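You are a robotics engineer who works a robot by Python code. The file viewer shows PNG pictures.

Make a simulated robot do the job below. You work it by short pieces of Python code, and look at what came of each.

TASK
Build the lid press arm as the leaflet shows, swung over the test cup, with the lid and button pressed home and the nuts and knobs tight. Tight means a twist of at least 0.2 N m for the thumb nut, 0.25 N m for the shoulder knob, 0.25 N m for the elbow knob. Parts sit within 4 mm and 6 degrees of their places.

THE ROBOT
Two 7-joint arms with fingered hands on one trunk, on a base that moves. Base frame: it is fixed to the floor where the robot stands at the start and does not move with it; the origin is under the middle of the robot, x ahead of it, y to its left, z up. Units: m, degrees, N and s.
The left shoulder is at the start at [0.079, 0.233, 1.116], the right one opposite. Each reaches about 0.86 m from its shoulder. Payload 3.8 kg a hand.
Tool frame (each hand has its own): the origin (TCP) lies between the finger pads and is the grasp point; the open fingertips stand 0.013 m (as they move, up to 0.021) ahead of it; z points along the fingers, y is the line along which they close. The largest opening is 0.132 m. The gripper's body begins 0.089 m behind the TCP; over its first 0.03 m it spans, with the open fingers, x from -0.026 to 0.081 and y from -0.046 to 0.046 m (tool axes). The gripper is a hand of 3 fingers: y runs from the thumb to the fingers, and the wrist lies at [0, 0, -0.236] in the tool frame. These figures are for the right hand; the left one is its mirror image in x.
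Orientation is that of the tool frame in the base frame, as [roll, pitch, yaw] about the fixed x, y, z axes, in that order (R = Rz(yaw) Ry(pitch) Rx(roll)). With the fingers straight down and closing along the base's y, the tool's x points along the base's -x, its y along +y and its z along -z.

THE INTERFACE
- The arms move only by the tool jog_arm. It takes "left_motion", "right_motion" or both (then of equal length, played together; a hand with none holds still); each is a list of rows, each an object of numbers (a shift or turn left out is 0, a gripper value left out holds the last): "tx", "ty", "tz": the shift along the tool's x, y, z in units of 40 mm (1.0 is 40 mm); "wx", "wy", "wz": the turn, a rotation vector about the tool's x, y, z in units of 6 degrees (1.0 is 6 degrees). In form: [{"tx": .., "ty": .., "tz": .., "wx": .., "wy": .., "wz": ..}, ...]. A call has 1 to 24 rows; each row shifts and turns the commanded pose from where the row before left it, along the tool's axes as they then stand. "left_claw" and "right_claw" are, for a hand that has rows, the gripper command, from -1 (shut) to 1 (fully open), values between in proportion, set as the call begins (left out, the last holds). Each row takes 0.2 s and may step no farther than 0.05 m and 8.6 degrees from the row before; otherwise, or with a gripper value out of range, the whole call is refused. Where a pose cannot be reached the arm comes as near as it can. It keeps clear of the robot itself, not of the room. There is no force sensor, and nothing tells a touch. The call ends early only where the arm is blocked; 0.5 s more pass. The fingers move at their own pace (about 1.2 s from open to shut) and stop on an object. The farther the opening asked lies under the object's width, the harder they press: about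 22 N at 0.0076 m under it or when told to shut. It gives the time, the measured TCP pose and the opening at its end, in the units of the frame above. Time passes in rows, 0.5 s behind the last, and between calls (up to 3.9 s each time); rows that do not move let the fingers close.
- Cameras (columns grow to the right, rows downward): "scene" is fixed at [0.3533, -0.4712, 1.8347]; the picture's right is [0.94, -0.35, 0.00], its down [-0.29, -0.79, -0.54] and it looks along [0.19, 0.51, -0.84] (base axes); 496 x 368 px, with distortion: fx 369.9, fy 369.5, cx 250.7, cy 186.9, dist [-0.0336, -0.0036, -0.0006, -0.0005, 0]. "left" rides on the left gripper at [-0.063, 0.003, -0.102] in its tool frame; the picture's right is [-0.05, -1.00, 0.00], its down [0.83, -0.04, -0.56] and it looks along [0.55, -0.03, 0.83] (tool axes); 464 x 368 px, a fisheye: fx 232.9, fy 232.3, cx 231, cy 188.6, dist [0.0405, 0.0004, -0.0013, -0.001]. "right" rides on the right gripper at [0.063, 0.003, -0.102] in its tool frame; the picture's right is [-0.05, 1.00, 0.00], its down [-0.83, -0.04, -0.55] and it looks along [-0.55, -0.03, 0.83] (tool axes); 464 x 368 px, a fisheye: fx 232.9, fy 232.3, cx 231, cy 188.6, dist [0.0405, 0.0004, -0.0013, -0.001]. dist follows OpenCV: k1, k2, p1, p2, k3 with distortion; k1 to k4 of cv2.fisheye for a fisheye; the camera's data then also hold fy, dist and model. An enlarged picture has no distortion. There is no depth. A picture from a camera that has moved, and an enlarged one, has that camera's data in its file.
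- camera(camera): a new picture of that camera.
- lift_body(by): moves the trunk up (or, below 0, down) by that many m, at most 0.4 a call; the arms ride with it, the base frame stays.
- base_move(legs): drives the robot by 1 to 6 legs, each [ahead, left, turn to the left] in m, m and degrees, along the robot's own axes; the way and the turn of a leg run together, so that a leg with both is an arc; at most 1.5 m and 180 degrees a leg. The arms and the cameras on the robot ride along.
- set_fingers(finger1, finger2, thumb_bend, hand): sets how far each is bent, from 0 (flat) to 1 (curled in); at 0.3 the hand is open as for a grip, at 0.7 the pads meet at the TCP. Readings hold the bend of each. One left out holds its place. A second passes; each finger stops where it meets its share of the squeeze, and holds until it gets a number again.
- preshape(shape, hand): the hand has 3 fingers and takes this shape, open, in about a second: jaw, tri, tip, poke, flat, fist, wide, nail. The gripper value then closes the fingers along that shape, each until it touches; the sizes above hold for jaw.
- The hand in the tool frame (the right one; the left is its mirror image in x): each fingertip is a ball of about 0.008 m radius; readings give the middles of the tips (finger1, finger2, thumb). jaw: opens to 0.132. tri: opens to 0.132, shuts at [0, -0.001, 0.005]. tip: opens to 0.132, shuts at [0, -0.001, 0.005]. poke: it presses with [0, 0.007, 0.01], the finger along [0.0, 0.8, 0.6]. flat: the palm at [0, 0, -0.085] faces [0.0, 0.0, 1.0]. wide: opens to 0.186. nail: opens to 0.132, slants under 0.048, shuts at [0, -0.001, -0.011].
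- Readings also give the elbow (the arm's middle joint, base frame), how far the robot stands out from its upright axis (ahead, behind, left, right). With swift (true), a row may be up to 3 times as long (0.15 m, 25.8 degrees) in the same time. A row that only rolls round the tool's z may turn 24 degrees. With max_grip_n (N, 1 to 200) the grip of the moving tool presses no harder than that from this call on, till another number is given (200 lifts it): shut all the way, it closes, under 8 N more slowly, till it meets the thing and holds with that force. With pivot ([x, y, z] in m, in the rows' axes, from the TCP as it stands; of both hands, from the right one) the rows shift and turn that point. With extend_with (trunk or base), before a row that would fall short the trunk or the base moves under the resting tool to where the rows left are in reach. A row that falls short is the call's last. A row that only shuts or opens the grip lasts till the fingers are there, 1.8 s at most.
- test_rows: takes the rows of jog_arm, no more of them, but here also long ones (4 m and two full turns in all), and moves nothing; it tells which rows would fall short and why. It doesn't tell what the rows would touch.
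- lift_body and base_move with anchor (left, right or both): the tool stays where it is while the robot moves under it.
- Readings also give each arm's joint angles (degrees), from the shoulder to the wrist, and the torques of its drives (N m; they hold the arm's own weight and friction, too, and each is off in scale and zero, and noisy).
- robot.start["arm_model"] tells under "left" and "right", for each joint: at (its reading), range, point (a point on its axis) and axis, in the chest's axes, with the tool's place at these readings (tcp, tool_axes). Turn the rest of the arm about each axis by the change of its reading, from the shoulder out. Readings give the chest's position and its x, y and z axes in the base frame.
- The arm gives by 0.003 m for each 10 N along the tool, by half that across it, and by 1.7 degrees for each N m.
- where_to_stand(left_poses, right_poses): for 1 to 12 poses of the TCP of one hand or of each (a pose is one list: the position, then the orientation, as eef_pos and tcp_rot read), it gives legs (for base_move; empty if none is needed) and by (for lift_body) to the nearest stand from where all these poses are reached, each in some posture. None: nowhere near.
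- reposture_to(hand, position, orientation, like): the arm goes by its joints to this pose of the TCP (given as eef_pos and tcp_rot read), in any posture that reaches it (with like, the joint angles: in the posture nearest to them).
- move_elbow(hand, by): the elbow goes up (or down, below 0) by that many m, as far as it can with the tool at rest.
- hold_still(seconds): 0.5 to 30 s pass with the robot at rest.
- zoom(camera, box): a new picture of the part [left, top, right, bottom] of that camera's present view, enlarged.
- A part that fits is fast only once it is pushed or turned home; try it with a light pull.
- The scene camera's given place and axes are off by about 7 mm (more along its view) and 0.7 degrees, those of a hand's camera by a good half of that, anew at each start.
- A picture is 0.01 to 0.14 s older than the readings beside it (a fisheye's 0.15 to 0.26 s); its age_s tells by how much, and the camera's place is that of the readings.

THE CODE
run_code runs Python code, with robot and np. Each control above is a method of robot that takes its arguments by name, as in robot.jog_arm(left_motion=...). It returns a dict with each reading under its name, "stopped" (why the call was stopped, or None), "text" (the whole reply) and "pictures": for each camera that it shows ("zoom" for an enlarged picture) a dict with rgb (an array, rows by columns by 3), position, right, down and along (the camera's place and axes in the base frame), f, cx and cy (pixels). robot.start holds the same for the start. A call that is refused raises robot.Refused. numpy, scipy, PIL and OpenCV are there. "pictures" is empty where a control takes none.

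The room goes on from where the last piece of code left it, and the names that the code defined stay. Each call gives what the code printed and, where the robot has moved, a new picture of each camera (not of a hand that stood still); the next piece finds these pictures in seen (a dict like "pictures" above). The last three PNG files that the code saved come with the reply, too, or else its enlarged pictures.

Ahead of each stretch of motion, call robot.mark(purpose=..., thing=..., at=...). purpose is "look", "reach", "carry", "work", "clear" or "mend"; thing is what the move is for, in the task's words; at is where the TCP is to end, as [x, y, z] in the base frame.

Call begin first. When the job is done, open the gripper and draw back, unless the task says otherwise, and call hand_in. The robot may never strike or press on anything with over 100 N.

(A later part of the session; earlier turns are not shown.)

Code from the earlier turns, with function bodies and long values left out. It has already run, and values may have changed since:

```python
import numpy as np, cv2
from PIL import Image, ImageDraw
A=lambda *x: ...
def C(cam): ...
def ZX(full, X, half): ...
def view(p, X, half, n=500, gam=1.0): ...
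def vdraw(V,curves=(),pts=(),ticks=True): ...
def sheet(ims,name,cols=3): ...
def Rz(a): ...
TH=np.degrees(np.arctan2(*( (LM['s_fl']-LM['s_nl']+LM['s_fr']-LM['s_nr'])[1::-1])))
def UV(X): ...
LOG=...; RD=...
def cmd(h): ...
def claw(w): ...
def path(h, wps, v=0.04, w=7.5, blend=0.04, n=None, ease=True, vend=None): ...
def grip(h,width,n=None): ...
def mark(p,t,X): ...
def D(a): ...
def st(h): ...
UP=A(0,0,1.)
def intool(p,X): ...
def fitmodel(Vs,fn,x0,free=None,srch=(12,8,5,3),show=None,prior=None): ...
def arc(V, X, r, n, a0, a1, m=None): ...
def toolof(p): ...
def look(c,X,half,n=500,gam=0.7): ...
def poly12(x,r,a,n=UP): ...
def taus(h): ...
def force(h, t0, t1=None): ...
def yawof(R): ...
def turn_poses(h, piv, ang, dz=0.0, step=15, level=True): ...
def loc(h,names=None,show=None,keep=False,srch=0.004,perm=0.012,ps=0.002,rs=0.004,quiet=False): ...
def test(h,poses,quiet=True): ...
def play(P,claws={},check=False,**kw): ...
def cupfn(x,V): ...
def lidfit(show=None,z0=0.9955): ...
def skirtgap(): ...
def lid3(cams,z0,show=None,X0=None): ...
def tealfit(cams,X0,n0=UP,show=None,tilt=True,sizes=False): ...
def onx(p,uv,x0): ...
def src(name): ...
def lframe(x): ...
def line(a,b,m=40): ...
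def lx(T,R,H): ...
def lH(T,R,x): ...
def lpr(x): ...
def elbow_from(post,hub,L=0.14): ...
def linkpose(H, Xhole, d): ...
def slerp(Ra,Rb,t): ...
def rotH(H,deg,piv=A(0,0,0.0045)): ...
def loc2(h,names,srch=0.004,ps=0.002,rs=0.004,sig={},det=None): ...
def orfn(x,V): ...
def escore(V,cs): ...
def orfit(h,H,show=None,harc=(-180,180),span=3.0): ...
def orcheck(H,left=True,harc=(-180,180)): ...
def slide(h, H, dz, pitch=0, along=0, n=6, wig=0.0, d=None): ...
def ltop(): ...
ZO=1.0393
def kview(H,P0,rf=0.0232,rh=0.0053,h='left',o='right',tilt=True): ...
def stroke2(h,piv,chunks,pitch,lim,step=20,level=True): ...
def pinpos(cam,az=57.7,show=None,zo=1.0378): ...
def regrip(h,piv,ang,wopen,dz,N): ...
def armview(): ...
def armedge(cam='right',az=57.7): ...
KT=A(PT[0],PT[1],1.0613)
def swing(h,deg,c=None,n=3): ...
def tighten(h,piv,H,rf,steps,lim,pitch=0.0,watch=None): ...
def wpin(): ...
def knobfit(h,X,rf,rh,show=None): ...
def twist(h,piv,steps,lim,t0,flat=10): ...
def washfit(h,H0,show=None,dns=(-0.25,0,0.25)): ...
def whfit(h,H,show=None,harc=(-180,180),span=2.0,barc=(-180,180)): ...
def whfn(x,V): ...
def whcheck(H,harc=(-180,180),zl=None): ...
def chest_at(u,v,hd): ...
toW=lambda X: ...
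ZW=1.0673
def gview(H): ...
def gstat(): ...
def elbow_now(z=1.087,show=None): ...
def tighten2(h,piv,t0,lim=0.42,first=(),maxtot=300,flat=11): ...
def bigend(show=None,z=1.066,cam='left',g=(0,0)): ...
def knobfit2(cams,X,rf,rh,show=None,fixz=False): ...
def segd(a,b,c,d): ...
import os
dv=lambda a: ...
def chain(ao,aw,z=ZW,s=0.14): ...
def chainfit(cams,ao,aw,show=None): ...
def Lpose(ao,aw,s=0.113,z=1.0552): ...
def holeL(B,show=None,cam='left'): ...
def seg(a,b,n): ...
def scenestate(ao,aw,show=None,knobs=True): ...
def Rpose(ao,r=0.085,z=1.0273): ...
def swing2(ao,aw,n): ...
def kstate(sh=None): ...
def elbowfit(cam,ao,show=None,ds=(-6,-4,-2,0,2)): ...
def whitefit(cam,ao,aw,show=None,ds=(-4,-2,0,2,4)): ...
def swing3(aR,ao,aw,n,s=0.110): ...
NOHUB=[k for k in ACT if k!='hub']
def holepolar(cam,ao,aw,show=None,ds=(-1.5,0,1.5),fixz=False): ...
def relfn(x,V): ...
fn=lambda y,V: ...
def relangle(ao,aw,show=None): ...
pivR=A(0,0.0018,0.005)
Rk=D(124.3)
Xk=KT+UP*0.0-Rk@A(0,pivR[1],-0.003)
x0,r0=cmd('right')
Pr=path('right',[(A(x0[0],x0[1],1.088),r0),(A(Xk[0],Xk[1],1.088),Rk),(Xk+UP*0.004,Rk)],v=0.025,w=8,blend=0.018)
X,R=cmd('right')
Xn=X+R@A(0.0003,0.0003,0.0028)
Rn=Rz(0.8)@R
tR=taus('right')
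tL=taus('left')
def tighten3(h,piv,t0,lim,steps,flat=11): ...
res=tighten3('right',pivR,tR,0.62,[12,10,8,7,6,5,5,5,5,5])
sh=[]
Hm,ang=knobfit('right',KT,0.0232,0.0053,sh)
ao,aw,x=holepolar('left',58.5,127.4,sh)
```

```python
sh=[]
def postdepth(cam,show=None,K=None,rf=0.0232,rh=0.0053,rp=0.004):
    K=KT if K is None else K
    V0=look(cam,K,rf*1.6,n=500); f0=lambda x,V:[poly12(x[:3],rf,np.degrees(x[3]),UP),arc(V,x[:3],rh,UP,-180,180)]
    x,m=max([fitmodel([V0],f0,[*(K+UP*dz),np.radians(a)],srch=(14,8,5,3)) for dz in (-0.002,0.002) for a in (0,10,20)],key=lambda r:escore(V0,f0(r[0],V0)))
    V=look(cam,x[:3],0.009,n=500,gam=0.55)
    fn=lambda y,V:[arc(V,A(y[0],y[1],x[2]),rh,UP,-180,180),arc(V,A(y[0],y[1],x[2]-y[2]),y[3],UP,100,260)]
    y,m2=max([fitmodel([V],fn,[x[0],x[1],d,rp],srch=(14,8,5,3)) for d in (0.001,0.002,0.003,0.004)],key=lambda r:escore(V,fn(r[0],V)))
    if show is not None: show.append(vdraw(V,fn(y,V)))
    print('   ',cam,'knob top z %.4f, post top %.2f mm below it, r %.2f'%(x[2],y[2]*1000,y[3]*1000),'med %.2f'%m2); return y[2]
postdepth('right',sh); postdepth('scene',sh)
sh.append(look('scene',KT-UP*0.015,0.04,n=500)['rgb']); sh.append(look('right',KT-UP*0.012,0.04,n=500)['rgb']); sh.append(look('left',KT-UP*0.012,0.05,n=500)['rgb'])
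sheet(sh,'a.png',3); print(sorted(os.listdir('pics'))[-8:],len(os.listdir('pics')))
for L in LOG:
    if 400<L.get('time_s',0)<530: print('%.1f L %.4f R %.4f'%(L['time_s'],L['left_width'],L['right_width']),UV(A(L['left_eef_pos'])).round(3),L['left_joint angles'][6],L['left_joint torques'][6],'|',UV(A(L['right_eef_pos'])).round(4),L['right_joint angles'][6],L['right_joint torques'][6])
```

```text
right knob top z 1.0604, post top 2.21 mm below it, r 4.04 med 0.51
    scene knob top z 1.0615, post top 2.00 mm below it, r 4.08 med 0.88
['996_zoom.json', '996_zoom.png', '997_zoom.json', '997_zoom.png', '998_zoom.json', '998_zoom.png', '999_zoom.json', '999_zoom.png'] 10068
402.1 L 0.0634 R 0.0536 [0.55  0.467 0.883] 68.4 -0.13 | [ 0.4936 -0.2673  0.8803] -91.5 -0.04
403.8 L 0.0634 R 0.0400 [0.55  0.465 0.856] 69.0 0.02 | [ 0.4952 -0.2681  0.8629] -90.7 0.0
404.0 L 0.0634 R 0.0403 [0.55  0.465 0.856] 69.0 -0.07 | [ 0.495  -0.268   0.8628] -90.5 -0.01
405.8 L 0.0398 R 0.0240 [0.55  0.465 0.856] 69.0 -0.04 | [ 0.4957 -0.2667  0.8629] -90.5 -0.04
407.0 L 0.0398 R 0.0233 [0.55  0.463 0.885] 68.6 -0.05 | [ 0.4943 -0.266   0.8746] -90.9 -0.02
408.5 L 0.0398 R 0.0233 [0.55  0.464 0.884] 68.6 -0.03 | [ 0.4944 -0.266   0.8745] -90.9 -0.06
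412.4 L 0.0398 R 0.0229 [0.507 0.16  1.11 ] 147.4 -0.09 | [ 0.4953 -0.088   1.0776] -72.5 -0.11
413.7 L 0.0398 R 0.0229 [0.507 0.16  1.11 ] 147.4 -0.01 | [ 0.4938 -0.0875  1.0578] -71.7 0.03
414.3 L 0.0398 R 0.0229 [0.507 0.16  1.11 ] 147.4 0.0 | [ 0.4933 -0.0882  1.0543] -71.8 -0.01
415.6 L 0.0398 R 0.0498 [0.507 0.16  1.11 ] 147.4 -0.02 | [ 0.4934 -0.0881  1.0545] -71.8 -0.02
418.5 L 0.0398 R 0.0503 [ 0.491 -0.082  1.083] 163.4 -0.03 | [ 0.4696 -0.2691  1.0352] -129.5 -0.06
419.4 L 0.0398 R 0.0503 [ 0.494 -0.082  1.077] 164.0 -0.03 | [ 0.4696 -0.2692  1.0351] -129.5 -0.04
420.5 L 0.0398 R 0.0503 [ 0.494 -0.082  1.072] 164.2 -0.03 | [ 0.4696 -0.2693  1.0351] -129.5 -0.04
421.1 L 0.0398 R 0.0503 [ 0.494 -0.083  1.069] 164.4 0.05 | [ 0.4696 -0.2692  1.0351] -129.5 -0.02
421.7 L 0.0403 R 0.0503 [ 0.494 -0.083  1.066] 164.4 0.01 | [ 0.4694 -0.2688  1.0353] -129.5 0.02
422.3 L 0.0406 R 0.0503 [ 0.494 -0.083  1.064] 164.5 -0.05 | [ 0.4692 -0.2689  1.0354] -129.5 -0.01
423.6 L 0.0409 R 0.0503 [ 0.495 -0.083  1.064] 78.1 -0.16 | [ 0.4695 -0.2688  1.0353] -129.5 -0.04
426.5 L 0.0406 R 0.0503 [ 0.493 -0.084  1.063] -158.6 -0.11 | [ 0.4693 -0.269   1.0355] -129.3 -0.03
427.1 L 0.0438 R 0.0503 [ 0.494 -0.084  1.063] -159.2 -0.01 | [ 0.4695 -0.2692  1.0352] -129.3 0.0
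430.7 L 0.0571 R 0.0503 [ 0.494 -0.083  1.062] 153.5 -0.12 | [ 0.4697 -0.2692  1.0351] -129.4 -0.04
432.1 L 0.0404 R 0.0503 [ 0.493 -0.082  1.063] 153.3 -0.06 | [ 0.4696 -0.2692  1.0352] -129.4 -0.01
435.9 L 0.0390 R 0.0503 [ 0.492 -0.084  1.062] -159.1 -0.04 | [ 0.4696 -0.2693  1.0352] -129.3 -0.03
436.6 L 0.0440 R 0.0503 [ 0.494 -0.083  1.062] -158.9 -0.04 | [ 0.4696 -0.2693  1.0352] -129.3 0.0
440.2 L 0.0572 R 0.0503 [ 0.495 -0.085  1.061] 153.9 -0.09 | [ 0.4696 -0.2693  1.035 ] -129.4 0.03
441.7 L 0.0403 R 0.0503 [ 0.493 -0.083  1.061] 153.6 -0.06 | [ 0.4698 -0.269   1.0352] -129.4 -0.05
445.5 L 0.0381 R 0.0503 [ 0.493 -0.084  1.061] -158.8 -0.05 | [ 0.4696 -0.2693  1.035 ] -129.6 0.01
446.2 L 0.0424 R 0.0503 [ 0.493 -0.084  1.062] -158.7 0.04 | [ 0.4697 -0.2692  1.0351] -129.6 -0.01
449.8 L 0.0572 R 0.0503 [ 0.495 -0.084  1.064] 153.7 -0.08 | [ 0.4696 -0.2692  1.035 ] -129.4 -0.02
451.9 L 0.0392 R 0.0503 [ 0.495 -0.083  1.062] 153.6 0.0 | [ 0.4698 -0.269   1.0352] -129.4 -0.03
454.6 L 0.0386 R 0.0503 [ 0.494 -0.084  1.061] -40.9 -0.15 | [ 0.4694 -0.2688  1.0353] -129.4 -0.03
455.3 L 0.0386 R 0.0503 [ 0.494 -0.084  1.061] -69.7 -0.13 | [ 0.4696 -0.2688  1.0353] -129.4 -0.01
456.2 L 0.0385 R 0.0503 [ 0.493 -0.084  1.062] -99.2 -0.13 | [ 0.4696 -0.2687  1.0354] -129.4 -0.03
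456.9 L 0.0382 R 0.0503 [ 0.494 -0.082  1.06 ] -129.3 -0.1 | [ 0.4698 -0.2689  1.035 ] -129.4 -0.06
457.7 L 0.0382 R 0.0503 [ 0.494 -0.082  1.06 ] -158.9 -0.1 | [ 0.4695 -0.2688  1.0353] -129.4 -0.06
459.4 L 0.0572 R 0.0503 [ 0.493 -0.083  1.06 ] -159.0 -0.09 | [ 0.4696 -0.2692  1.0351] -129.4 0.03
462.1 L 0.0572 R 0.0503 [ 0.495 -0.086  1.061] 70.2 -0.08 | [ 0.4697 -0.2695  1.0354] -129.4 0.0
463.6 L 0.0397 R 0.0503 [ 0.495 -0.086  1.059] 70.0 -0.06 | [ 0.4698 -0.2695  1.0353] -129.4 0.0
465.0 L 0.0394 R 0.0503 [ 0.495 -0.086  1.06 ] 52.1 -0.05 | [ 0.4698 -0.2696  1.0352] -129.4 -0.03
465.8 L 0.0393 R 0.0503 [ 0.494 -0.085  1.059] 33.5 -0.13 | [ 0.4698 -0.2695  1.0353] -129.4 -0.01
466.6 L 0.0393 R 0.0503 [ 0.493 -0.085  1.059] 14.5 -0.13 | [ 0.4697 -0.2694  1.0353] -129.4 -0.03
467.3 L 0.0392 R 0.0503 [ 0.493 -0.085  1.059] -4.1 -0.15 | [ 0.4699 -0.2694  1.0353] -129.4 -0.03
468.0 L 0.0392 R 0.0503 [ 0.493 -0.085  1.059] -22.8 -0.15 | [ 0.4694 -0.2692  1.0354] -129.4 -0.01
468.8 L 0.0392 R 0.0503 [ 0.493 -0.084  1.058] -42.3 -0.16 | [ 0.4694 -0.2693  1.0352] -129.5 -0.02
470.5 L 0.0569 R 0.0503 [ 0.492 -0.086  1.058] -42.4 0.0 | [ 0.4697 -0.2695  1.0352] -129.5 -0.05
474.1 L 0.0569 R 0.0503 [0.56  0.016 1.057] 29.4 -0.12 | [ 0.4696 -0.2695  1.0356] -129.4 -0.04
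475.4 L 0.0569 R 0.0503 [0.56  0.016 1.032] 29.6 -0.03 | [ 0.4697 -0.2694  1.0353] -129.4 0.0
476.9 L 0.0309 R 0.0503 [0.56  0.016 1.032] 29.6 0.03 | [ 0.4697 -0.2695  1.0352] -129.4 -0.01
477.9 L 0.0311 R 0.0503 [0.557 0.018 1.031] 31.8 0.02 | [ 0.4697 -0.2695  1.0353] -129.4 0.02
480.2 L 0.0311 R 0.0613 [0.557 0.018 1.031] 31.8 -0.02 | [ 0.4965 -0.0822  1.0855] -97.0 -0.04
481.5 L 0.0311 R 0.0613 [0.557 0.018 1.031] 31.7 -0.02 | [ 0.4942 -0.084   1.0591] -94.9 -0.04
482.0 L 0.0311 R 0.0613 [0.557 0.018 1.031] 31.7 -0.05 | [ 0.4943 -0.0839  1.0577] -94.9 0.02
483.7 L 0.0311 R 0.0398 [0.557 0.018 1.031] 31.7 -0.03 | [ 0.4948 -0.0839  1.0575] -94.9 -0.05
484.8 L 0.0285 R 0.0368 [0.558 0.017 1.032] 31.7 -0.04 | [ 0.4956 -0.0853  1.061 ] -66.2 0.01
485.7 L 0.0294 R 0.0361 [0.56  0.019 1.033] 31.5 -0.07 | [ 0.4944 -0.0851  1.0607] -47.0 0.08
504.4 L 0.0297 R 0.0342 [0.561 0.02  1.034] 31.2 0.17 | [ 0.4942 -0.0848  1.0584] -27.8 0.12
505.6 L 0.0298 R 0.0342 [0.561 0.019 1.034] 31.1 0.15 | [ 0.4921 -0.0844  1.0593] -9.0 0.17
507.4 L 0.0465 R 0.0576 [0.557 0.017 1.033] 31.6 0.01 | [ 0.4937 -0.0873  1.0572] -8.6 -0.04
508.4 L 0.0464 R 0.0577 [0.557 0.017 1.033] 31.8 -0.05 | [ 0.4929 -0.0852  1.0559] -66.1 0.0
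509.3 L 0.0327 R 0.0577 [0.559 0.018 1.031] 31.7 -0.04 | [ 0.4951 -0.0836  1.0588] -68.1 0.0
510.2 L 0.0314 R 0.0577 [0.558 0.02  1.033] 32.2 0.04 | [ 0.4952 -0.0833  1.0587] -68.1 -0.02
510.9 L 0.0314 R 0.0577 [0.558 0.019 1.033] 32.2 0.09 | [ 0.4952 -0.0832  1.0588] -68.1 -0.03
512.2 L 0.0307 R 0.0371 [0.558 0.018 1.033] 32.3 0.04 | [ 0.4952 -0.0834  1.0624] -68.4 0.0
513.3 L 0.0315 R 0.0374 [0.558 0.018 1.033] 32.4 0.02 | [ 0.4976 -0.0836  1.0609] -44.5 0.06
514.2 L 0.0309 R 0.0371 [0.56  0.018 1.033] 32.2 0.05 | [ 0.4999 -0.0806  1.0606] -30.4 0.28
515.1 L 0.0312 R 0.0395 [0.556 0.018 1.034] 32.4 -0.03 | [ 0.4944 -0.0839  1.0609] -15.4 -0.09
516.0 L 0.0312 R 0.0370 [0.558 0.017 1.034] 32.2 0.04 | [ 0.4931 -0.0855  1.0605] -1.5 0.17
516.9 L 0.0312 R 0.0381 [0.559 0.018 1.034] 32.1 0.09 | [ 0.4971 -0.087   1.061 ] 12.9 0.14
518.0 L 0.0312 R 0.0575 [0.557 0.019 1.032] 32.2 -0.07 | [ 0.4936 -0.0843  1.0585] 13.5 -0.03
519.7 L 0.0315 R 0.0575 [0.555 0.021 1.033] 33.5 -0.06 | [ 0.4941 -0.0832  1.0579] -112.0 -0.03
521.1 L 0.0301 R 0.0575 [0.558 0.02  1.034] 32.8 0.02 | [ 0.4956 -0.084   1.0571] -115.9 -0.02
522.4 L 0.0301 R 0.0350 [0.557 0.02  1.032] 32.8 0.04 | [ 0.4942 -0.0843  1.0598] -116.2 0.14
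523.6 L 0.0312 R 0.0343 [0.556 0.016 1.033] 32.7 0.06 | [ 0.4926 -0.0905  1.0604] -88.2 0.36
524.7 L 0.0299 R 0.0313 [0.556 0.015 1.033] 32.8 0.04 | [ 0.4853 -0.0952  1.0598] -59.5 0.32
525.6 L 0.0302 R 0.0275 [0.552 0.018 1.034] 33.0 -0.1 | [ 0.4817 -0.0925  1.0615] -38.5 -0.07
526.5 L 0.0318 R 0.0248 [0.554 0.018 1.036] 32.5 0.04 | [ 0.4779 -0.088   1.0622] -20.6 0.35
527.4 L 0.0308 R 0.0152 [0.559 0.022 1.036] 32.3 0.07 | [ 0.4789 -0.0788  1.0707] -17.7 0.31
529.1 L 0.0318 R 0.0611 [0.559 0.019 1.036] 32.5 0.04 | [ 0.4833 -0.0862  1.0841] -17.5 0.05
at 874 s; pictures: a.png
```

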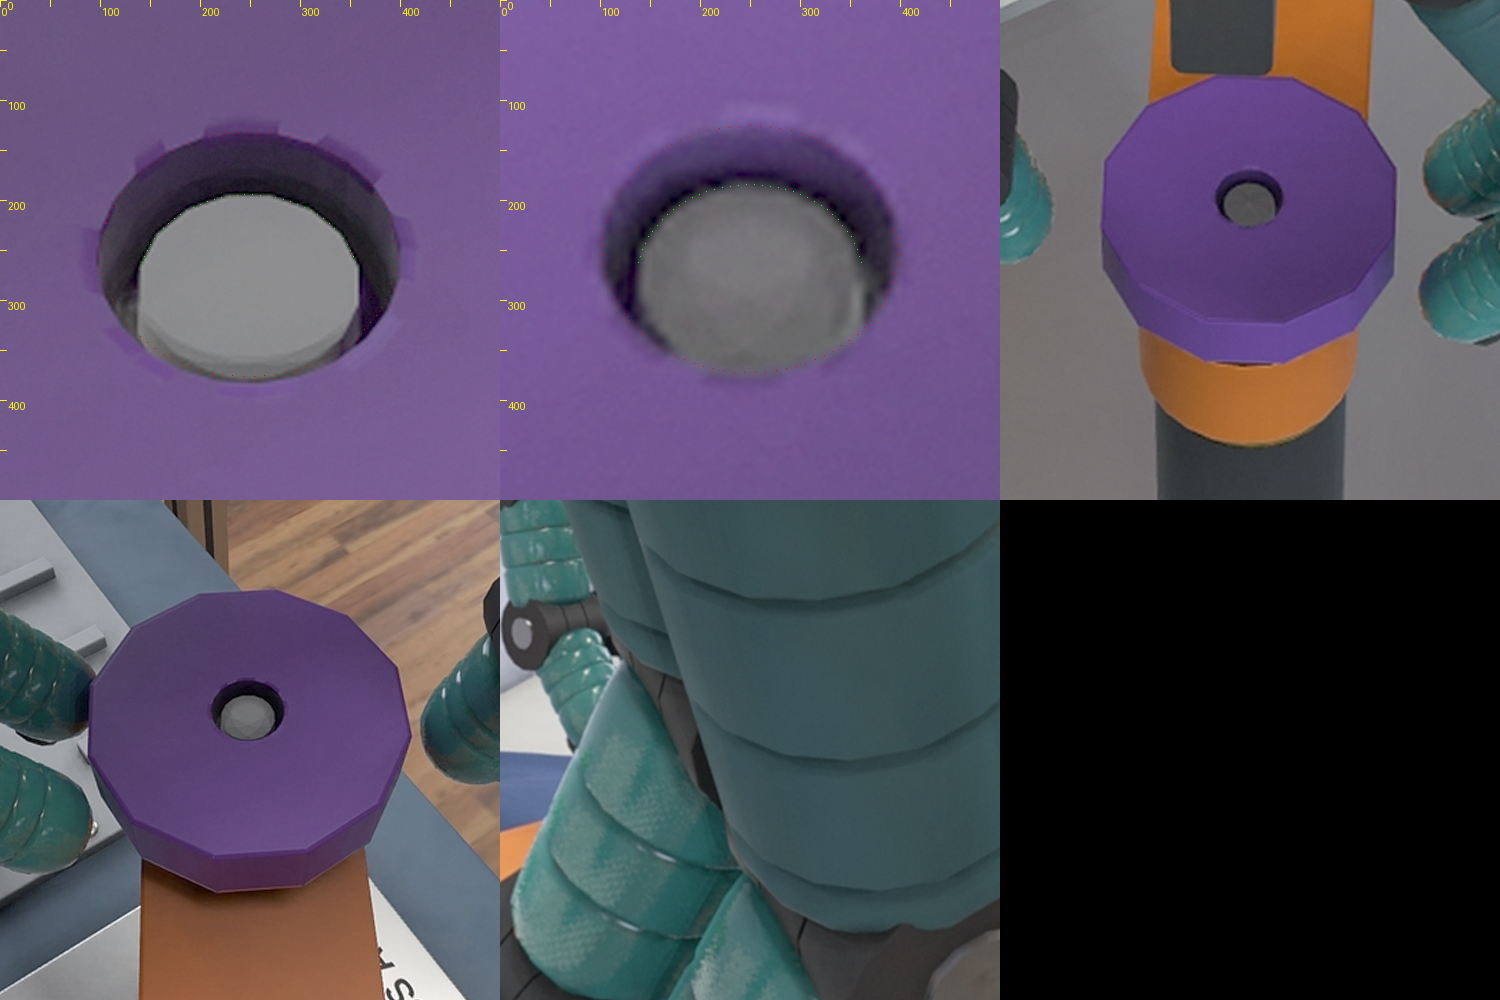

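```python
for L in LOG:
    t=L.get('time_s',0)
    if 529<t<556: print('%.1f L %.4f'%(t,L['left_width']),UV(A(L['left_eef_pos'])).round(4),'yaw %.1f'%(L['left_tcp_rot'][2]-TH),L['left_joint angles'][6],L['left_joint torques'],(A(L['left_fingertips'])*1000).round(0).astype(int).tolist(),'| R',L['right_width'],UV(A(L['right_eef_pos'])).round(3))
print()
for L in LOG:
    t=L.get('time_s',0)
    if 641<t<745: print('%.1f R %.4f'%(t,L['right_width']),UV(A(L['right_eef_pos'])).round(4),'yaw %.1f'%(L['right_tcp_rot'][2]-TH),L['right_joint angles'][6],L['right_joint torques'][4:],'| L',L['left_joint torques'][4:])
```

```text
529.1 L 0.0318 [0.5591 0.019  1.036 ] yaw -121.3 32.5 [12.18, 1.35, 6.39, -0.43, 0.74, -0.36, 0.04] [[-13, 23, 5], [12, 23, 5], [0, -24, 4]] | R 0.0611 [ 0.483 -0.086  1.084]
530.0 L 0.0501 [0.5578 0.0187 1.0337] yaw -121.2 32.7 [14.23, 5.3, 7.14, -1.66, 0.25, -0.13, -0.1] [[-13, 34, 5], [11, 33, 5], [0, -34, 4]] | R 0.0611 [ 0.483 -0.087  1.086]
533.1 L 0.0614 [ 0.4988 -0.0843  1.0837] yaw -124.5 45.9 [12.38, 8.76, 5.52, -2.07, -0.01, -0.02, -0.02] [[-12, 39, 5], [12, 39, 5], [-1, -40, 4]] | R 0.0401 [ 0.487 -0.334  0.886]
534.4 L 0.0614 [ 0.4933 -0.0844  1.06  ] yaw -124.5 47.5 [12.24, 7.89, 5.86, -2.3, -0.03, -0.04, -0.05] [[-12, 39, 5], [12, 39, 5], [-1, -40, 4]] | R 0.0401 [ 0.487 -0.334  0.886]
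535.0 L 0.0614 [ 0.494  -0.0842  1.0569] yaw -124.5 47.6 [12.03, 7.96, 5.63, -2.36, -0.06, -0.08, 0.03] [[-12, 39, 5], [12, 39, 5], [-1, -40, 4]] | R 0.0401 [ 0.487 -0.334  0.886]
536.6 L 0.0395 [ 0.4943 -0.083   1.0569] yaw -124.5 47.6 [12.56, 7.81, 5.97, -2.51, 0.33, 0.27, -0.03] [[-12, 27, 5], [12, 27, 5], [1, -29, 4]] | R 0.0401 [ 0.487 -0.334  0.886]
537.2 L 0.0393 [ 0.4933 -0.0846  1.0568] yaw -131.4 41.5 [12.54, 8.25, 6.59, -1.66, 0.1, 0.31, -0.8] [[-12, 27, 5], [11, 26, 4], [1, -29, 4]] | R 0.0401 [ 0.487 -0.335  0.886]
537.9 L 0.0435 [ 0.493  -0.0842  1.0571] yaw -127.9 44.6 [11.99, 8.47, 5.75, -2.12, 0.07, 0.06, -0.11] [[-12, 30, 5], [12, 28, 5], [0, -32, 4]] | R 0.0401 [ 0.487 -0.334  0.886]
541.2 L 0.0595 [0.6797 0.1996 1.0831] yaw -137.9 -14.1 [15.57, 3.44, 5.07, -0.92, 0.12, -0.04, -0.01] [[-12, 39, 5], [12, 38, 5], [1, -39, 4]] | R 0.0401 [ 0.488 -0.332  0.864]
541.7 L 0.0595 [0.6794 0.1994 1.0832] yaw -137.9 -13.9 [15.78, 3.98, 5.23, -0.65, 0.19, -0.01, 0.06] [[-12, 39, 5], [12, 38, 5], [1, -39, 4]] | R 0.04 [ 0.488 -0.334  0.863]
543.0 L 0.0595 [0.6795 0.1992 1.0832] yaw -137.9 -13.9 [15.65, 4.56, 5.0, -1.31, 0.2, 0.03, -0.05] [[-12, 39, 5], [12, 38, 5], [1, -39, 4]] | R 0.0232 [ 0.487 -0.333  0.863]
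544.3 L 0.0595 [0.6802 0.199  1.0836] yaw -137.9 -13.9 [15.31, 4.13, 5.36, -1.07, 0.14, 0.01, -0.01] [[-12, 39, 5], [12, 38, 5], [1, -39, 4]] | R 0.0169 [ 0.489 -0.334  0.875]
545.8 L 0.0595 [0.6801 0.1991 1.0834] yaw -137.9 -13.9 [15.58, 4.17, 5.3, -1.34, 0.17, 0.02, -0.03] [[-12, 39, 5], [12, 38, 5], [1, -39, 4]] | R 0.0439 [ 0.489 -0.334  0.875]
548.2 L 0.0595 [0.6801 0.1991 1.0834] yaw -137.9 -13.9 [15.33, 4.46, 5.15, -1.32, 0.21, 0.01, -0.03] [[-12, 39, 5], [12, 38, 5], [1, -39, 4]] | R 0.0403 [ 0.487 -0.338  0.879]
550.0 L 0.0595 [0.6801 0.1991 1.0834] yaw -137.9 -13.9 [15.2, 4.31, 5.43, -1.31, 0.19, -0.03, -0.07] [[-12, 39, 5], [12, 38, 5], [1, -39, 4]] | R 0.0388 [ 0.491 -0.338  0.863]
550.3 L 0.0595 [0.6798 0.1991 1.0836] yaw -137.9 -13.9 [15.29, 3.77, 5.66, -1.34, 0.13, 0.04, -0.01] [[-12, 39, 5], [12, 38, 5], [1, -39, 4]] | R 0.039 [ 0.491 -0.337  0.863]
551.6 L 0.0595 [0.6798 0.1993 1.0835] yaw -137.9 -13.9 [15.34, 4.31, 5.43, -1.39, 0.16, -0.01, -0.03] [[-12, 39, 5], [12, 38, 5], [1, -39, 4]] | R 0.0215 [ 0.491 -0.337  0.863]
552.7 L 0.0595 [0.6801 0.1991 1.0836] yaw -137.9 -13.9 [15.07, 4.32, 5.3, -1.21, 0.21, -0.03, -0.04] [[-12, 39, 5], [12, 38, 5], [1, -39, 4]] | R 0.0187 [ 0.49  -0.338  0.879]
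554.2 L 0.0595 [0.6802 0.199  1.0834] yaw -137.9 -13.9 [15.73, 4.17, 5.39, -1.12, 0.18, -0.01, -0.04] [[-12, 39, 5], [12, 38, 5], [1, -39, 4]] | R 0.0187 [ 0.49  -0.338  0.879]

641.6 R 0.0511 [0.5672 0.0369 1.0843] yaw -7.8 -159.9 [-0.04, -0.05, 0.03] | L [-0.15, -0.31, -0.02]
642.9 R 0.0323 [0.5675 0.0364 1.0841] yaw -7.8 -159.9 [-0.06, -0.33, 0.02] | L [-0.14, -0.25, -0.03]
644.7 R 0.0321 [0.5701 0.0347 1.0831] yaw -67.6 -103.5 [-0.3, -0.18, -0.03] | L [-0.15, -0.25, -0.06]
645.6 R 0.0321 [0.5695 0.0336 1.0834] yaw -97.7 -75.1 [0.2, -0.39, -0.03] | L [-0.12, -0.22, -0.01]
646.5 R 0.0304 [0.5698 0.0318 1.0837] yaw -128.0 -46.8 [0.42, -0.74, 0.08] | L [-0.04, -0.24, 0.0]
647.2 R 0.0279 [0.5681 0.0322 1.086 ] yaw -142.8 -32.2 [0.33, -0.26, 0.04] | L [-0.21, -0.39, 0.0]
648.0 R 0.0267 [0.5675 0.0316 1.0866] yaw -157.8 -18.4 [-0.29, -0.38, 0.09] | L [-0.1, -0.37, 0.03]
648.8 R 0.0265 [0.5677 0.0313 1.0865] yaw -172.5 -4.3 [-0.09, -0.12, 0.09] | L [-0.05, -0.46, -0.02]
649.6 R 0.0265 [0.5675 0.0312 1.0868] yaw -187.7 9.6 [0.14, 0.03, 0.14] | L [-0.12, -0.54, 0.0]
650.4 R 0.0264 [0.5673 0.0312 1.0865] yaw 164.4 17.3 [0.05, 0.08, 0.09] | L [-0.07, -0.54, -0.05]
651.3 R 0.0263 [0.5665 0.0323 1.0864] yaw 149.5 31.0 [0.2, -0.11, 0.15] | L [0.0, -0.61, -0.04]
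652.1 R 0.0262 [0.565  0.0318 1.0865] yaw 141.6 38.7 [0.2, 0.33, 0.2] | L [-0.02, -0.67, -0.01]
652.9 R 0.0263 [0.5657 0.0326 1.0868] yaw 136.5 43.6 [0.08, 0.33, 0.21] | L [0.05, -0.69, -0.06]
653.7 R 0.0262 [0.5651 0.0323 1.0866] yaw 131.6 48.2 [0.22, 0.48, 0.24] | L [0.11, -0.66, -0.04]
654.7 R 0.0262 [0.5654 0.0323 1.0861] yaw 127.0 52.7 [0.3, 0.49, 0.25] | L [0.1, -0.73, -0.01]
655.4 R 0.0260 [0.565  0.0322 1.0863] yaw 121.7 57.4 [0.37, 0.21, 0.26] | L [0.09, -0.75, -0.01]
656.1 R 0.0260 [0.5653 0.0322 1.0865] yaw 116.7 62.2 [0.3, 0.62, 0.27] | L [0.15, -0.79, -0.07]
656.9 R 0.0259 [0.5661 0.0328 1.0862] yaw 111.9 68.3 [0.45, 0.78, 0.21] | L [0.19, -0.87, -0.07]
681.8 R 0.0268 [0.564  0.0349 1.0879] yaw 100.5 79.1 [-0.1, 0.07, 0.54] | L [1.15, -0.78, -0.06]
740.9 R 0.0252 [0.5643 0.0359 1.0853] yaw 100.1 79.5 [-0.51, -0.92, 0.25] | L [0.22, -0.11, 0.17]
at 874 s; pictures: none, as the robot has not moved
```

```python
for L in LOG[-13:]: print(L['time_s'],L['right_width'],(A(L['right_fingertips'])*1000).round(1).tolist())
X,R=cmd('right'); endcorr=R@A(Hm[0]-pivR[0],Hm[1]-pivR[1],0); Pend=X+R@pivR+endcorr; yaw_end=yawof(R); print(UV(Pend),yaw_end)
mark('work','shoulder knob',X)
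P=turn_poses('right',pivR,-151.0,step=22); test('right',P)
play({'right':P}); st('right')
sh=[]; Hm,ang=knobfit('right',KT,0.0232,0.0053,sh); sheet(sh,'a.png',3)
```

```text
864.6 0.0632 [[12.1, 40.0, 4.2], [-12.2, 39.8, 5.4], [0.2, -41.1, 3.6]]
866.0 0.0364 [[11.8, 23.7, 4.3], [-12.4, 25.0, 4.6], [0.1, -25.4, 3.2]]
867.0 0.0353 [[11.7, 26.3, 4.7], [-11.7, 25.8, 5.2], [-0.5, -27.3, 4.4]]
867.8 0.0361 [[11.8, 26.8, 5.7], [-11.9, 26.8, 5.3], [-0.5, -27.3, 4.4]]
868.5 0.0368 [[11.8, 26.8, 5.7], [-12.1, 26.2, 4.9], [-0.5, -27.3, 4.4]]
869.5 0.0358 [[12.1, 26.3, 5.2], [-12.1, 26.3, 5.6], [0.2, -25.4, 3.1]]
870.2 0.0367 [[12.0, 28.1, 4.6], [-12.3, 27.0, 5.7], [-0.3, -26.8, 3.9]]
870.9 0.0347 [[12.1, 26.2, 4.4], [-12.3, 27.0, 5.7], [-0.2, -26.7, 3.9]]
871.4 0.0347 [[12.2, 27.5, 5.1], [-12.3, 27.0, 5.7], [0.2, -26.9, 4.3]]
871.8 0.0347 [[12.2, 27.5, 5.1], [-12.3, 27.0, 5.7], [0.0, -25.3, 5.2]]
872.5 0.0359 [[12.2, 27.8, 5.6], [-12.1, 28.8, 6.0], [-0.4, -26.4, 5.3]]
873.3 0.0366 [[12.1, 26.2, 4.7], [-12.5, 26.2, 4.5], [0.2, -25.8, 3.8]]
874.1 0.0418 [[13.4, 28.4, 4.6], [-12.1, 29.0, 5.1], [-0.4, -29.6, 4.0]]
[ 0.4937 -0.0845  1.0545] 59.1
right t 876.3 uvz [ 0.4939 -0.0841  1.0592] rpy [ 180.    -0.1 -149.6] | meas-cmd mm [-0.8  0.  -0.3] deg [-0.01  0.05  0.35] | w 0.0609
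   q [131.3, 81.3, -65.4, 137.3, 128.7, -94.1, -19.4] tau [11.39, 0.02, 2.49, -3.78, -0.13, 0.06, -0.02] elbow [ 0.531 -0.381  1.255] tips [[12.1, 38.4, 5.1], [-12.2, 39.3, 5.2], [-0.1, -38.5, 3.8]]
   knob top [ 0.4921 -0.0829  1.0635] angle to hand 1.0, to table 1.4, med 0.30 [ 1.   2.  -4.3]
at 876 s; pictures: scene, right, a.png
```

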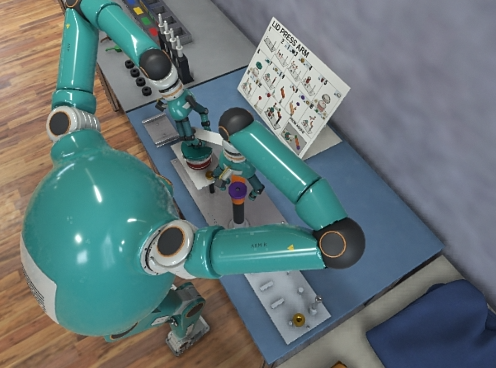

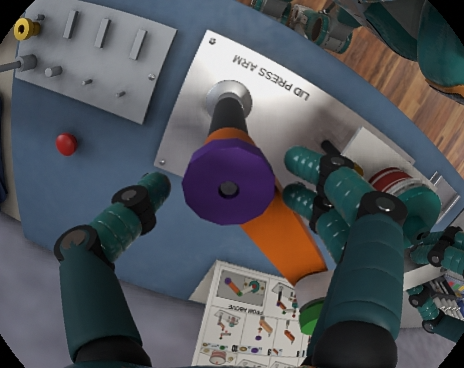

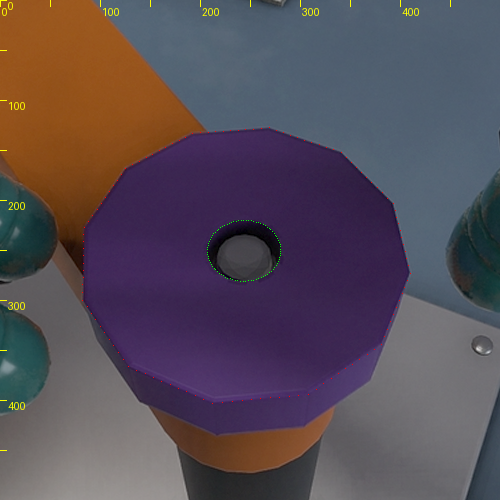

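```python
import json,glob
fs=sorted(glob.glob('pics/*.png'),key=lambda f:(int(os.path.basename(f).split('_')[0]),f))
rs=[f for f in fs if f.endswith('_right.png')][-26:]
print([os.path.basename(f) for f in rs]); print(open(rs[-1].replace('.png','.json')).read()[:800])
ims=[cv2.resize(np.array(Image.open(f).convert('RGB'))[110:270,110:350],None,fx=1.6,fy=1.6,interpolation=cv2.INTER_CUBIC) for f in rs[-25:]]
sheet(ims,'a.png',5)
```

```text
['5012_right.png', '5019_right.png', '5029_right.png', '5035_right.png', '5048_right.png', '5054_right.png', '5058_right.png', '5059_right.png', '5060_right.png', '5062_right.png', '5064_right.png', '5070_right.png', '5072_right.png', '5074_right.png', '5087_right.png', '5091_right.png', '5093_right.png', '5098_right.png', '5112_right.png', '5123_right.png', '5124_right.png', '5126_right.png', '5134_right.png', '5140_right.png', '5141_right.png', '5143_right.png']
{"position": [0.4513, -0.0284, 1.1613], "right": [-0.621, 0.7838, 0.0005], "down": [0.6525, 0.5166, 0.5544], "along": [0.4343, 0.3447, -0.8323], "f": 232.9, "cx": 231.0, "cy": 188.6, "fy": 232.3, "dist": [0.0405, 0.0004, -0.0013, -0.001], "model": "fisheye", "age_s": 0.188}
at 876 s; pictures: a.png
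```

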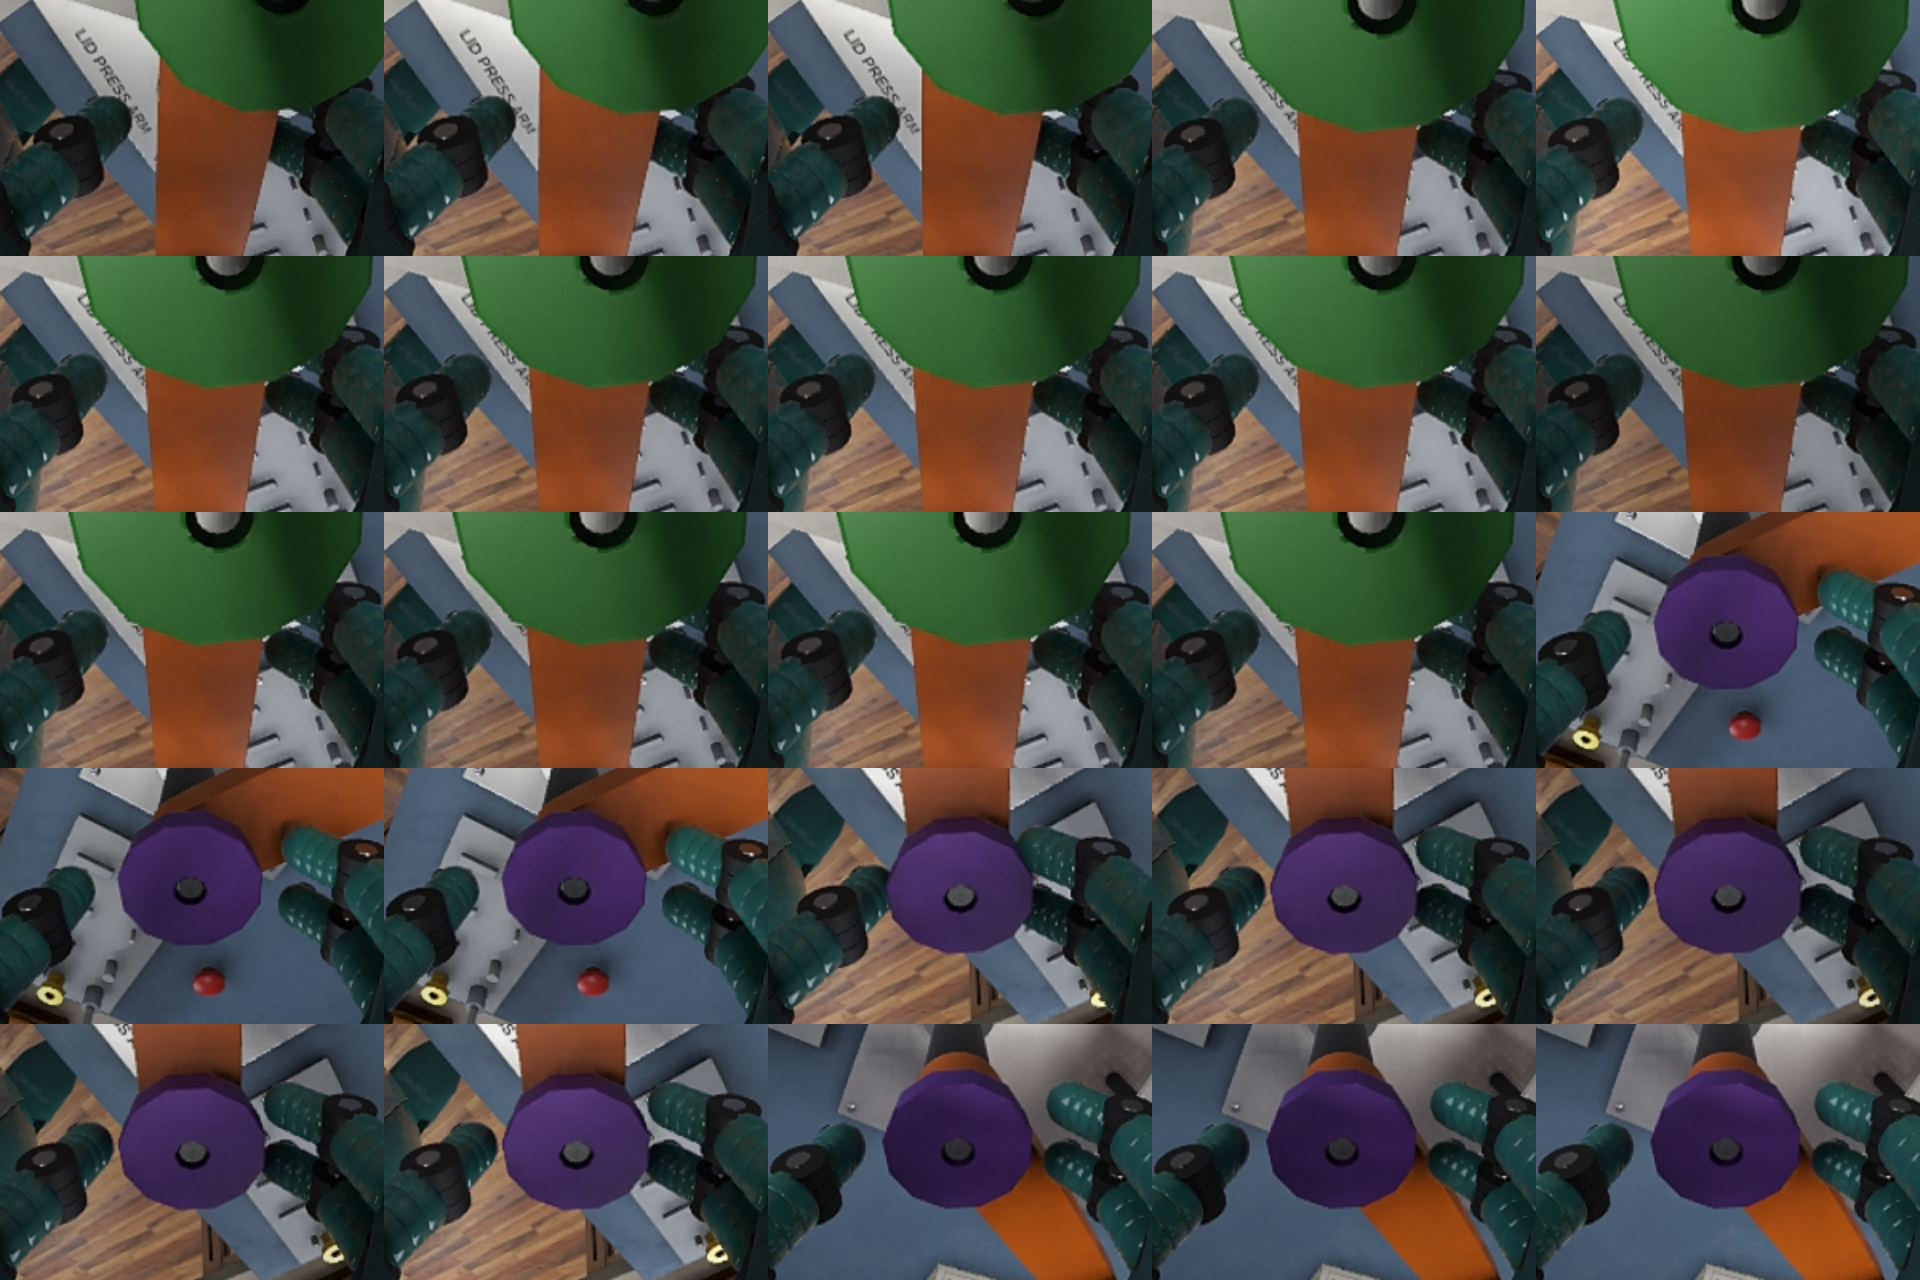

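```python
X,R=cmd('right'); P0=X+R@A(Hm[0],Hm[1],pivR[2])+UP*0.0008; R0=Rz(1.0)@R
Pe=A(Pend[0],Pend[1],P0[2]-0.0014)
def stroke3(h,piv,P0,R0,Pe,span,lim,t0,flat=11,big=20,zp=0.0):
    sg=-1 if h=='left' else 1; idle=-0.05 if h=='left' else 0.0; tot=0; hist=[0]
    def ps(a):
        Ri=Rz(-a)@R0; return (P0+(Pe-P0)*min(1,a/150)-Ri@piv,Ri)
    while tot<span-1:
        m=max(hist[-2:]); a=min(span-tot,big if m<0.12 else 12 if m<0.25 else 7)
        n=int(np.ceil(a/12)); play({h:[ps(tot+a*i/n) for i in range(1,n+1)]}); tot+=a
        t=taus(h); F=force(h,t0); tq=sg*(t[6]-idle); hist.append(tq)
        print('t',RD['time_s'],'turned',tot,'j7',RD[h+'_joint angles'][6],'twist %.2f'%tq,F[0],'w',RD[h+'_width'],(A(RD[h+'_fingertips'])[:,:2]*1000).round(0).astype(int).tolist(),'| L',force('left',tL)[0],(A(RD['left_fingertips'])[:,1]*1000).round(1))
        if min(hist[-2:])>lim or tq>lim+0.2: return 'tight',tot
        if np.hypot(*F[0][:2])>flat: return 'side load',tot
    return 'open',tot
play({'right':[(P0-R0@pivR,R0)]},{'right':claw(0.05)}); grip('right',0.035,40); tR=taus('right'); print(RD['right_width'],RD['right_fingertips'])
res=stroke3('right',pivR,P0,R0,Pe,156,0.45,tR); print(res)
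play({'right':turn_poses('right',pivR,-1.5)*3},{'right':claw(0.062)})
sh=[]; Hm,ang=knobfit('right',KT,0.0232,0.0053,sh); postdepth('right',sh); loc('left',NOHUB); ao,aw,x=holepolar('left',58.5,127.4,sh); sheet(sh,'a.png',3)
```

```text
0.0403 [[0.0129, 0.0275, 0.0048], [-0.0117, 0.0277, 0.005], [0.0002, -0.0276, 0.0039]]
t 878.6 turned 20 j7 -0.8 twist 0.11 [ 3.4 -1.7  1.8] w 0.0347 [[13, 25], [-12, 25], [0, -26]] | L [ 0.3 -0.5 -1. ] [ 26.9  26.2 -27.1]
t 879.6 turned 40 j7 18.4 twist 0.12 [ 1.6 -0.3 -1.5] w 0.0368 [[12, 26], [-12, 27], [0, -27]] | L [ 0.7 -0.1 -0.6] [ 26.9  26.2 -27.1]
t 880.7 turned 52 j7 30.3 twist 0.08 [ 2.6  0.6 -0.8] w 0.0341 [[12, 26], [-12, 26], [-1, -25]] | L [ 0.4 -0.5 -1.1] [ 26.9  26.2 -27.1]
t 881.4 turned 64 j7 41.3 twist -0.04 [ 4.8 -0.7  1. ] w 0.0365 [[12, 28], [-12, 27], [0, -27]] | L [ 0.9 -1.1 -1.5] [ 26.9  26.2 -27.1]
t 882.6 turned 84 j7 60.5 twist 0.15 [1.8 0.7 2.7] w 0.0339 [[12, 27], [-12, 27], [0, -26]] | L [ 0.6 -0.6 -0.8] [ 26.9  26.2 -27.1]
t 883.5 turned 96 j7 72.5 twist -0.05 [ 1.8 -0.3  2.5] w 0.0356 [[12, 27], [-12, 26], [0, -27]] | L [-0.3  0.4  0.6] [ 26.9  26.2 -27.1]
t 884.1 turned 108 j7 84.3 twist -0.06 [1.3 1.2 3. ] w 0.0346 [[12, 26], [-12, 26], [-1, -25]] | L [ 0.2 -0.6 -1.1] [ 26.9  26.2 -27.1]
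t 885.0 turned 128 j7 103.0 twist 0.21 [  1.9 -10.4   4. ] w 0.0351 [[12, 28], [-12, 26], [-1, -27]] | L [ 0.8 -0.9 -1.7] [ 26.9  26.2 -27.1]
t 885.9 turned 140 j7 115.0 twist 0.00 [ 0.6  0.4 -1.9] w 0.0354 [[12, 26], [-12, 25], [-1, -27]] | L [ 0.8 -1.  -2.3] [ 26.9  26.2 -26.2]
t 886.5 turned 152 j7 126.6 twist -0.01 [-2.7 -9.3  4.1] w 0.0363 [[12, 28], [-12, 25], [0, -28]] | L [ 0.2 -0.1 -0.8] [ 26.9  26.2 -26.2]
t 887.4 turned 156 j7 130.2 twist 0.12 [-1.6 -5.8  3.2] w 0.0343 [[12, 26], [-12, 25], [-1, -27]] | L [ 0.1 -0.1 -0.3] [ 26.9  26.2 -26.2]
('open', 156)
   knob top [ 0.493  -0.0834  1.0616] angle to hand 14.3, to table 10.8, med 0.75 [ 0.4  0.9 -2.7]
    right knob top z 1.0616, post top 2.10 mm below it, r 4.01 med 0.51
loc left corr [-1.5 -0.4 -1.2] [-0.01  0.04  0.14] sd [0.7 0.8 0.5] s_fl:0.0 s_nr:0.0 FEW
   left hole [0.4795 0.1424 1.0675] radial -4.97 mm, round the post 1.48 deg (5.8 mm) | rel 72.43 orange 57.41 white 129.85 med 0.49
at 888 s; pictures: scene, right, a.png
```

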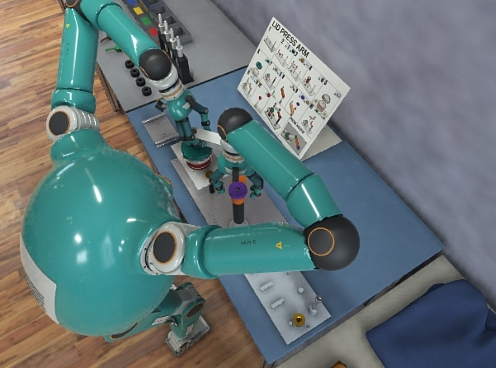

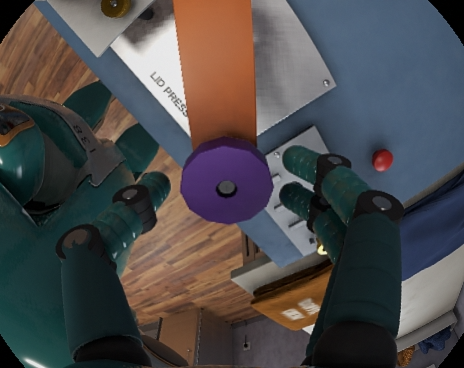

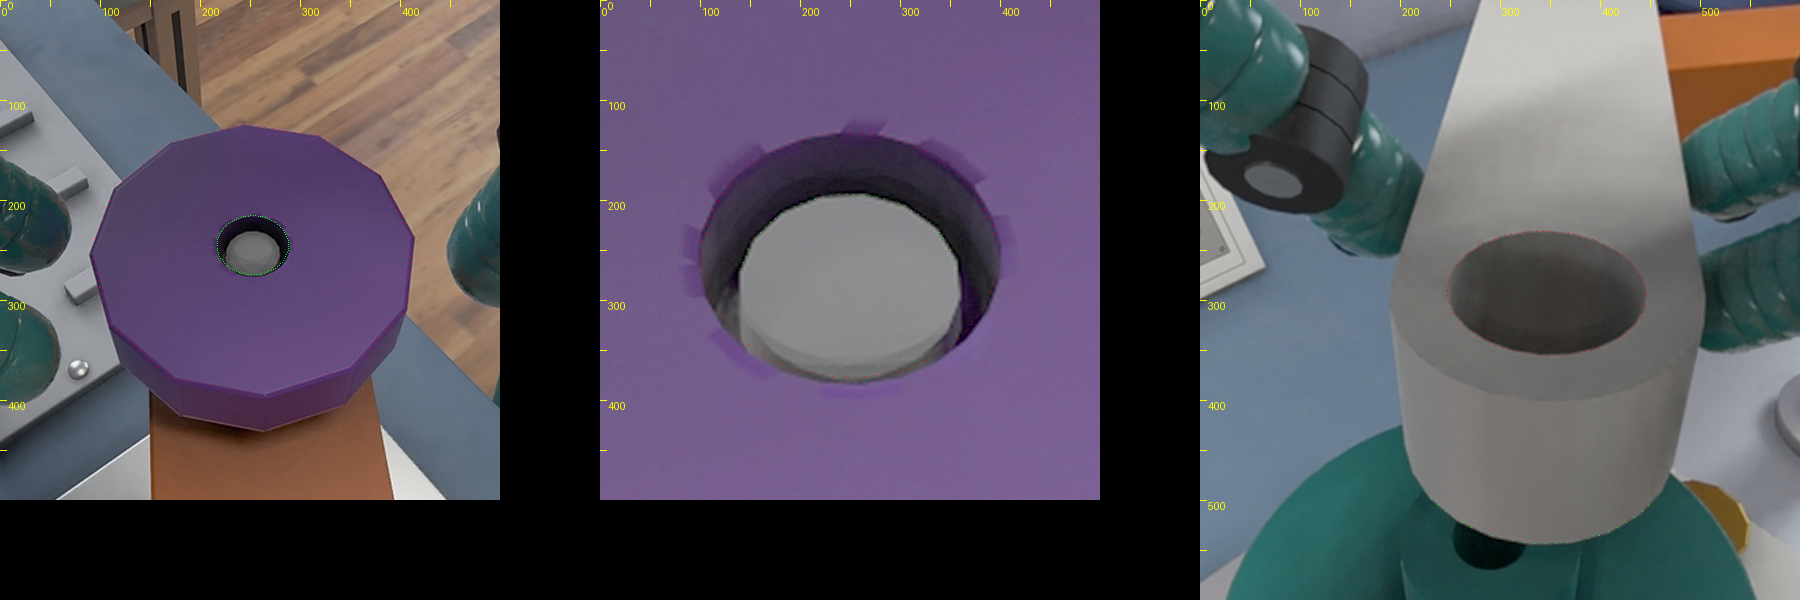

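```python
def kquick(h,K,rf,rh,show=None,a0=None):
    p=C(h); T,R=toolof(p); half=rf*1.6
    V=view(ZX(p,K,half*1.15),K,half,n=500,gam=0.7); return (V,T,R,K,rf,rh)
def keval(q,show=None):
    V,T,R,K,rf,rh=q
    fn=lambda x,V:[poly12(x[:3],rf,np.degrees(x[3]),UP),arc(V,x[:3],rh,UP,-180,180)]
    x,m=max([fitmodel([V],fn,[*(K+UP*dz),np.radians(a)],srch=(14,8,5,3)) for dz in (-0.002,0.002) for a in (0,7.5,15,22.5)],key=lambda r:escore(V,fn(r[0],V)))
    a=np.degrees(x[3]); yw=np.degrees(np.arctan2(R[1,0],R[0,0])); Hm=R.T@(x[:3]-T)
    if show is not None: show.append(vdraw(V,fn(x,V),ticks=False))
    print('   knob angle to hand %.1f, to table %.1f, med %.2f'%((a-yw+15)%30-15,(a-TH)%30,m),(Hm*1000).round(1)); return Hm,(a-yw+15)%30-15
X,R=cmd('right'); P0=X+R@A(Hm[0],Hm[1],pivR[2])+UP*0.0
R0=Rz(ang+30)@R
mark('work','shoulder knob',P0)
play({'right':[(P0-Rz(-(ang+30)*(1-t))@R0@pivR,Rz(-(ang+30)*(1-t))@R0) for t in (0.3,0.7,1)]},{'right':claw(0.058)})
sh=[]; Hm,ang=keval(kquick('right',KT,0.0232,0.0053),sh); st('right')
```

```text
knob angle to hand 0.8, to table 12.0, med 0.42 [ 0.3  3.1 -4.8]
right t 889.5 uvz [ 0.4905 -0.0845  1.0583] rpy [-179.6   -0.   101.2] | meas-cmd mm [-0.8 -0.5 -0.6] deg [-0.05  0.36  0.29] | w 0.0575
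   q [143.9, 83.1, -80.4, 138.2, 129.9, -88.7, 86.2] tau [11.66, -1.49, 2.52, -4.28, -0.17, -0.03, 0.06] elbow [ 0.508 -0.384  1.279] tips [[11.1, 36.5, 5.3], [-12.1, 36.4, 5.0], [-0.1, -38.2, 4.3]]
at 889 s; pictures: scene, right, 5176_zoom.png
```

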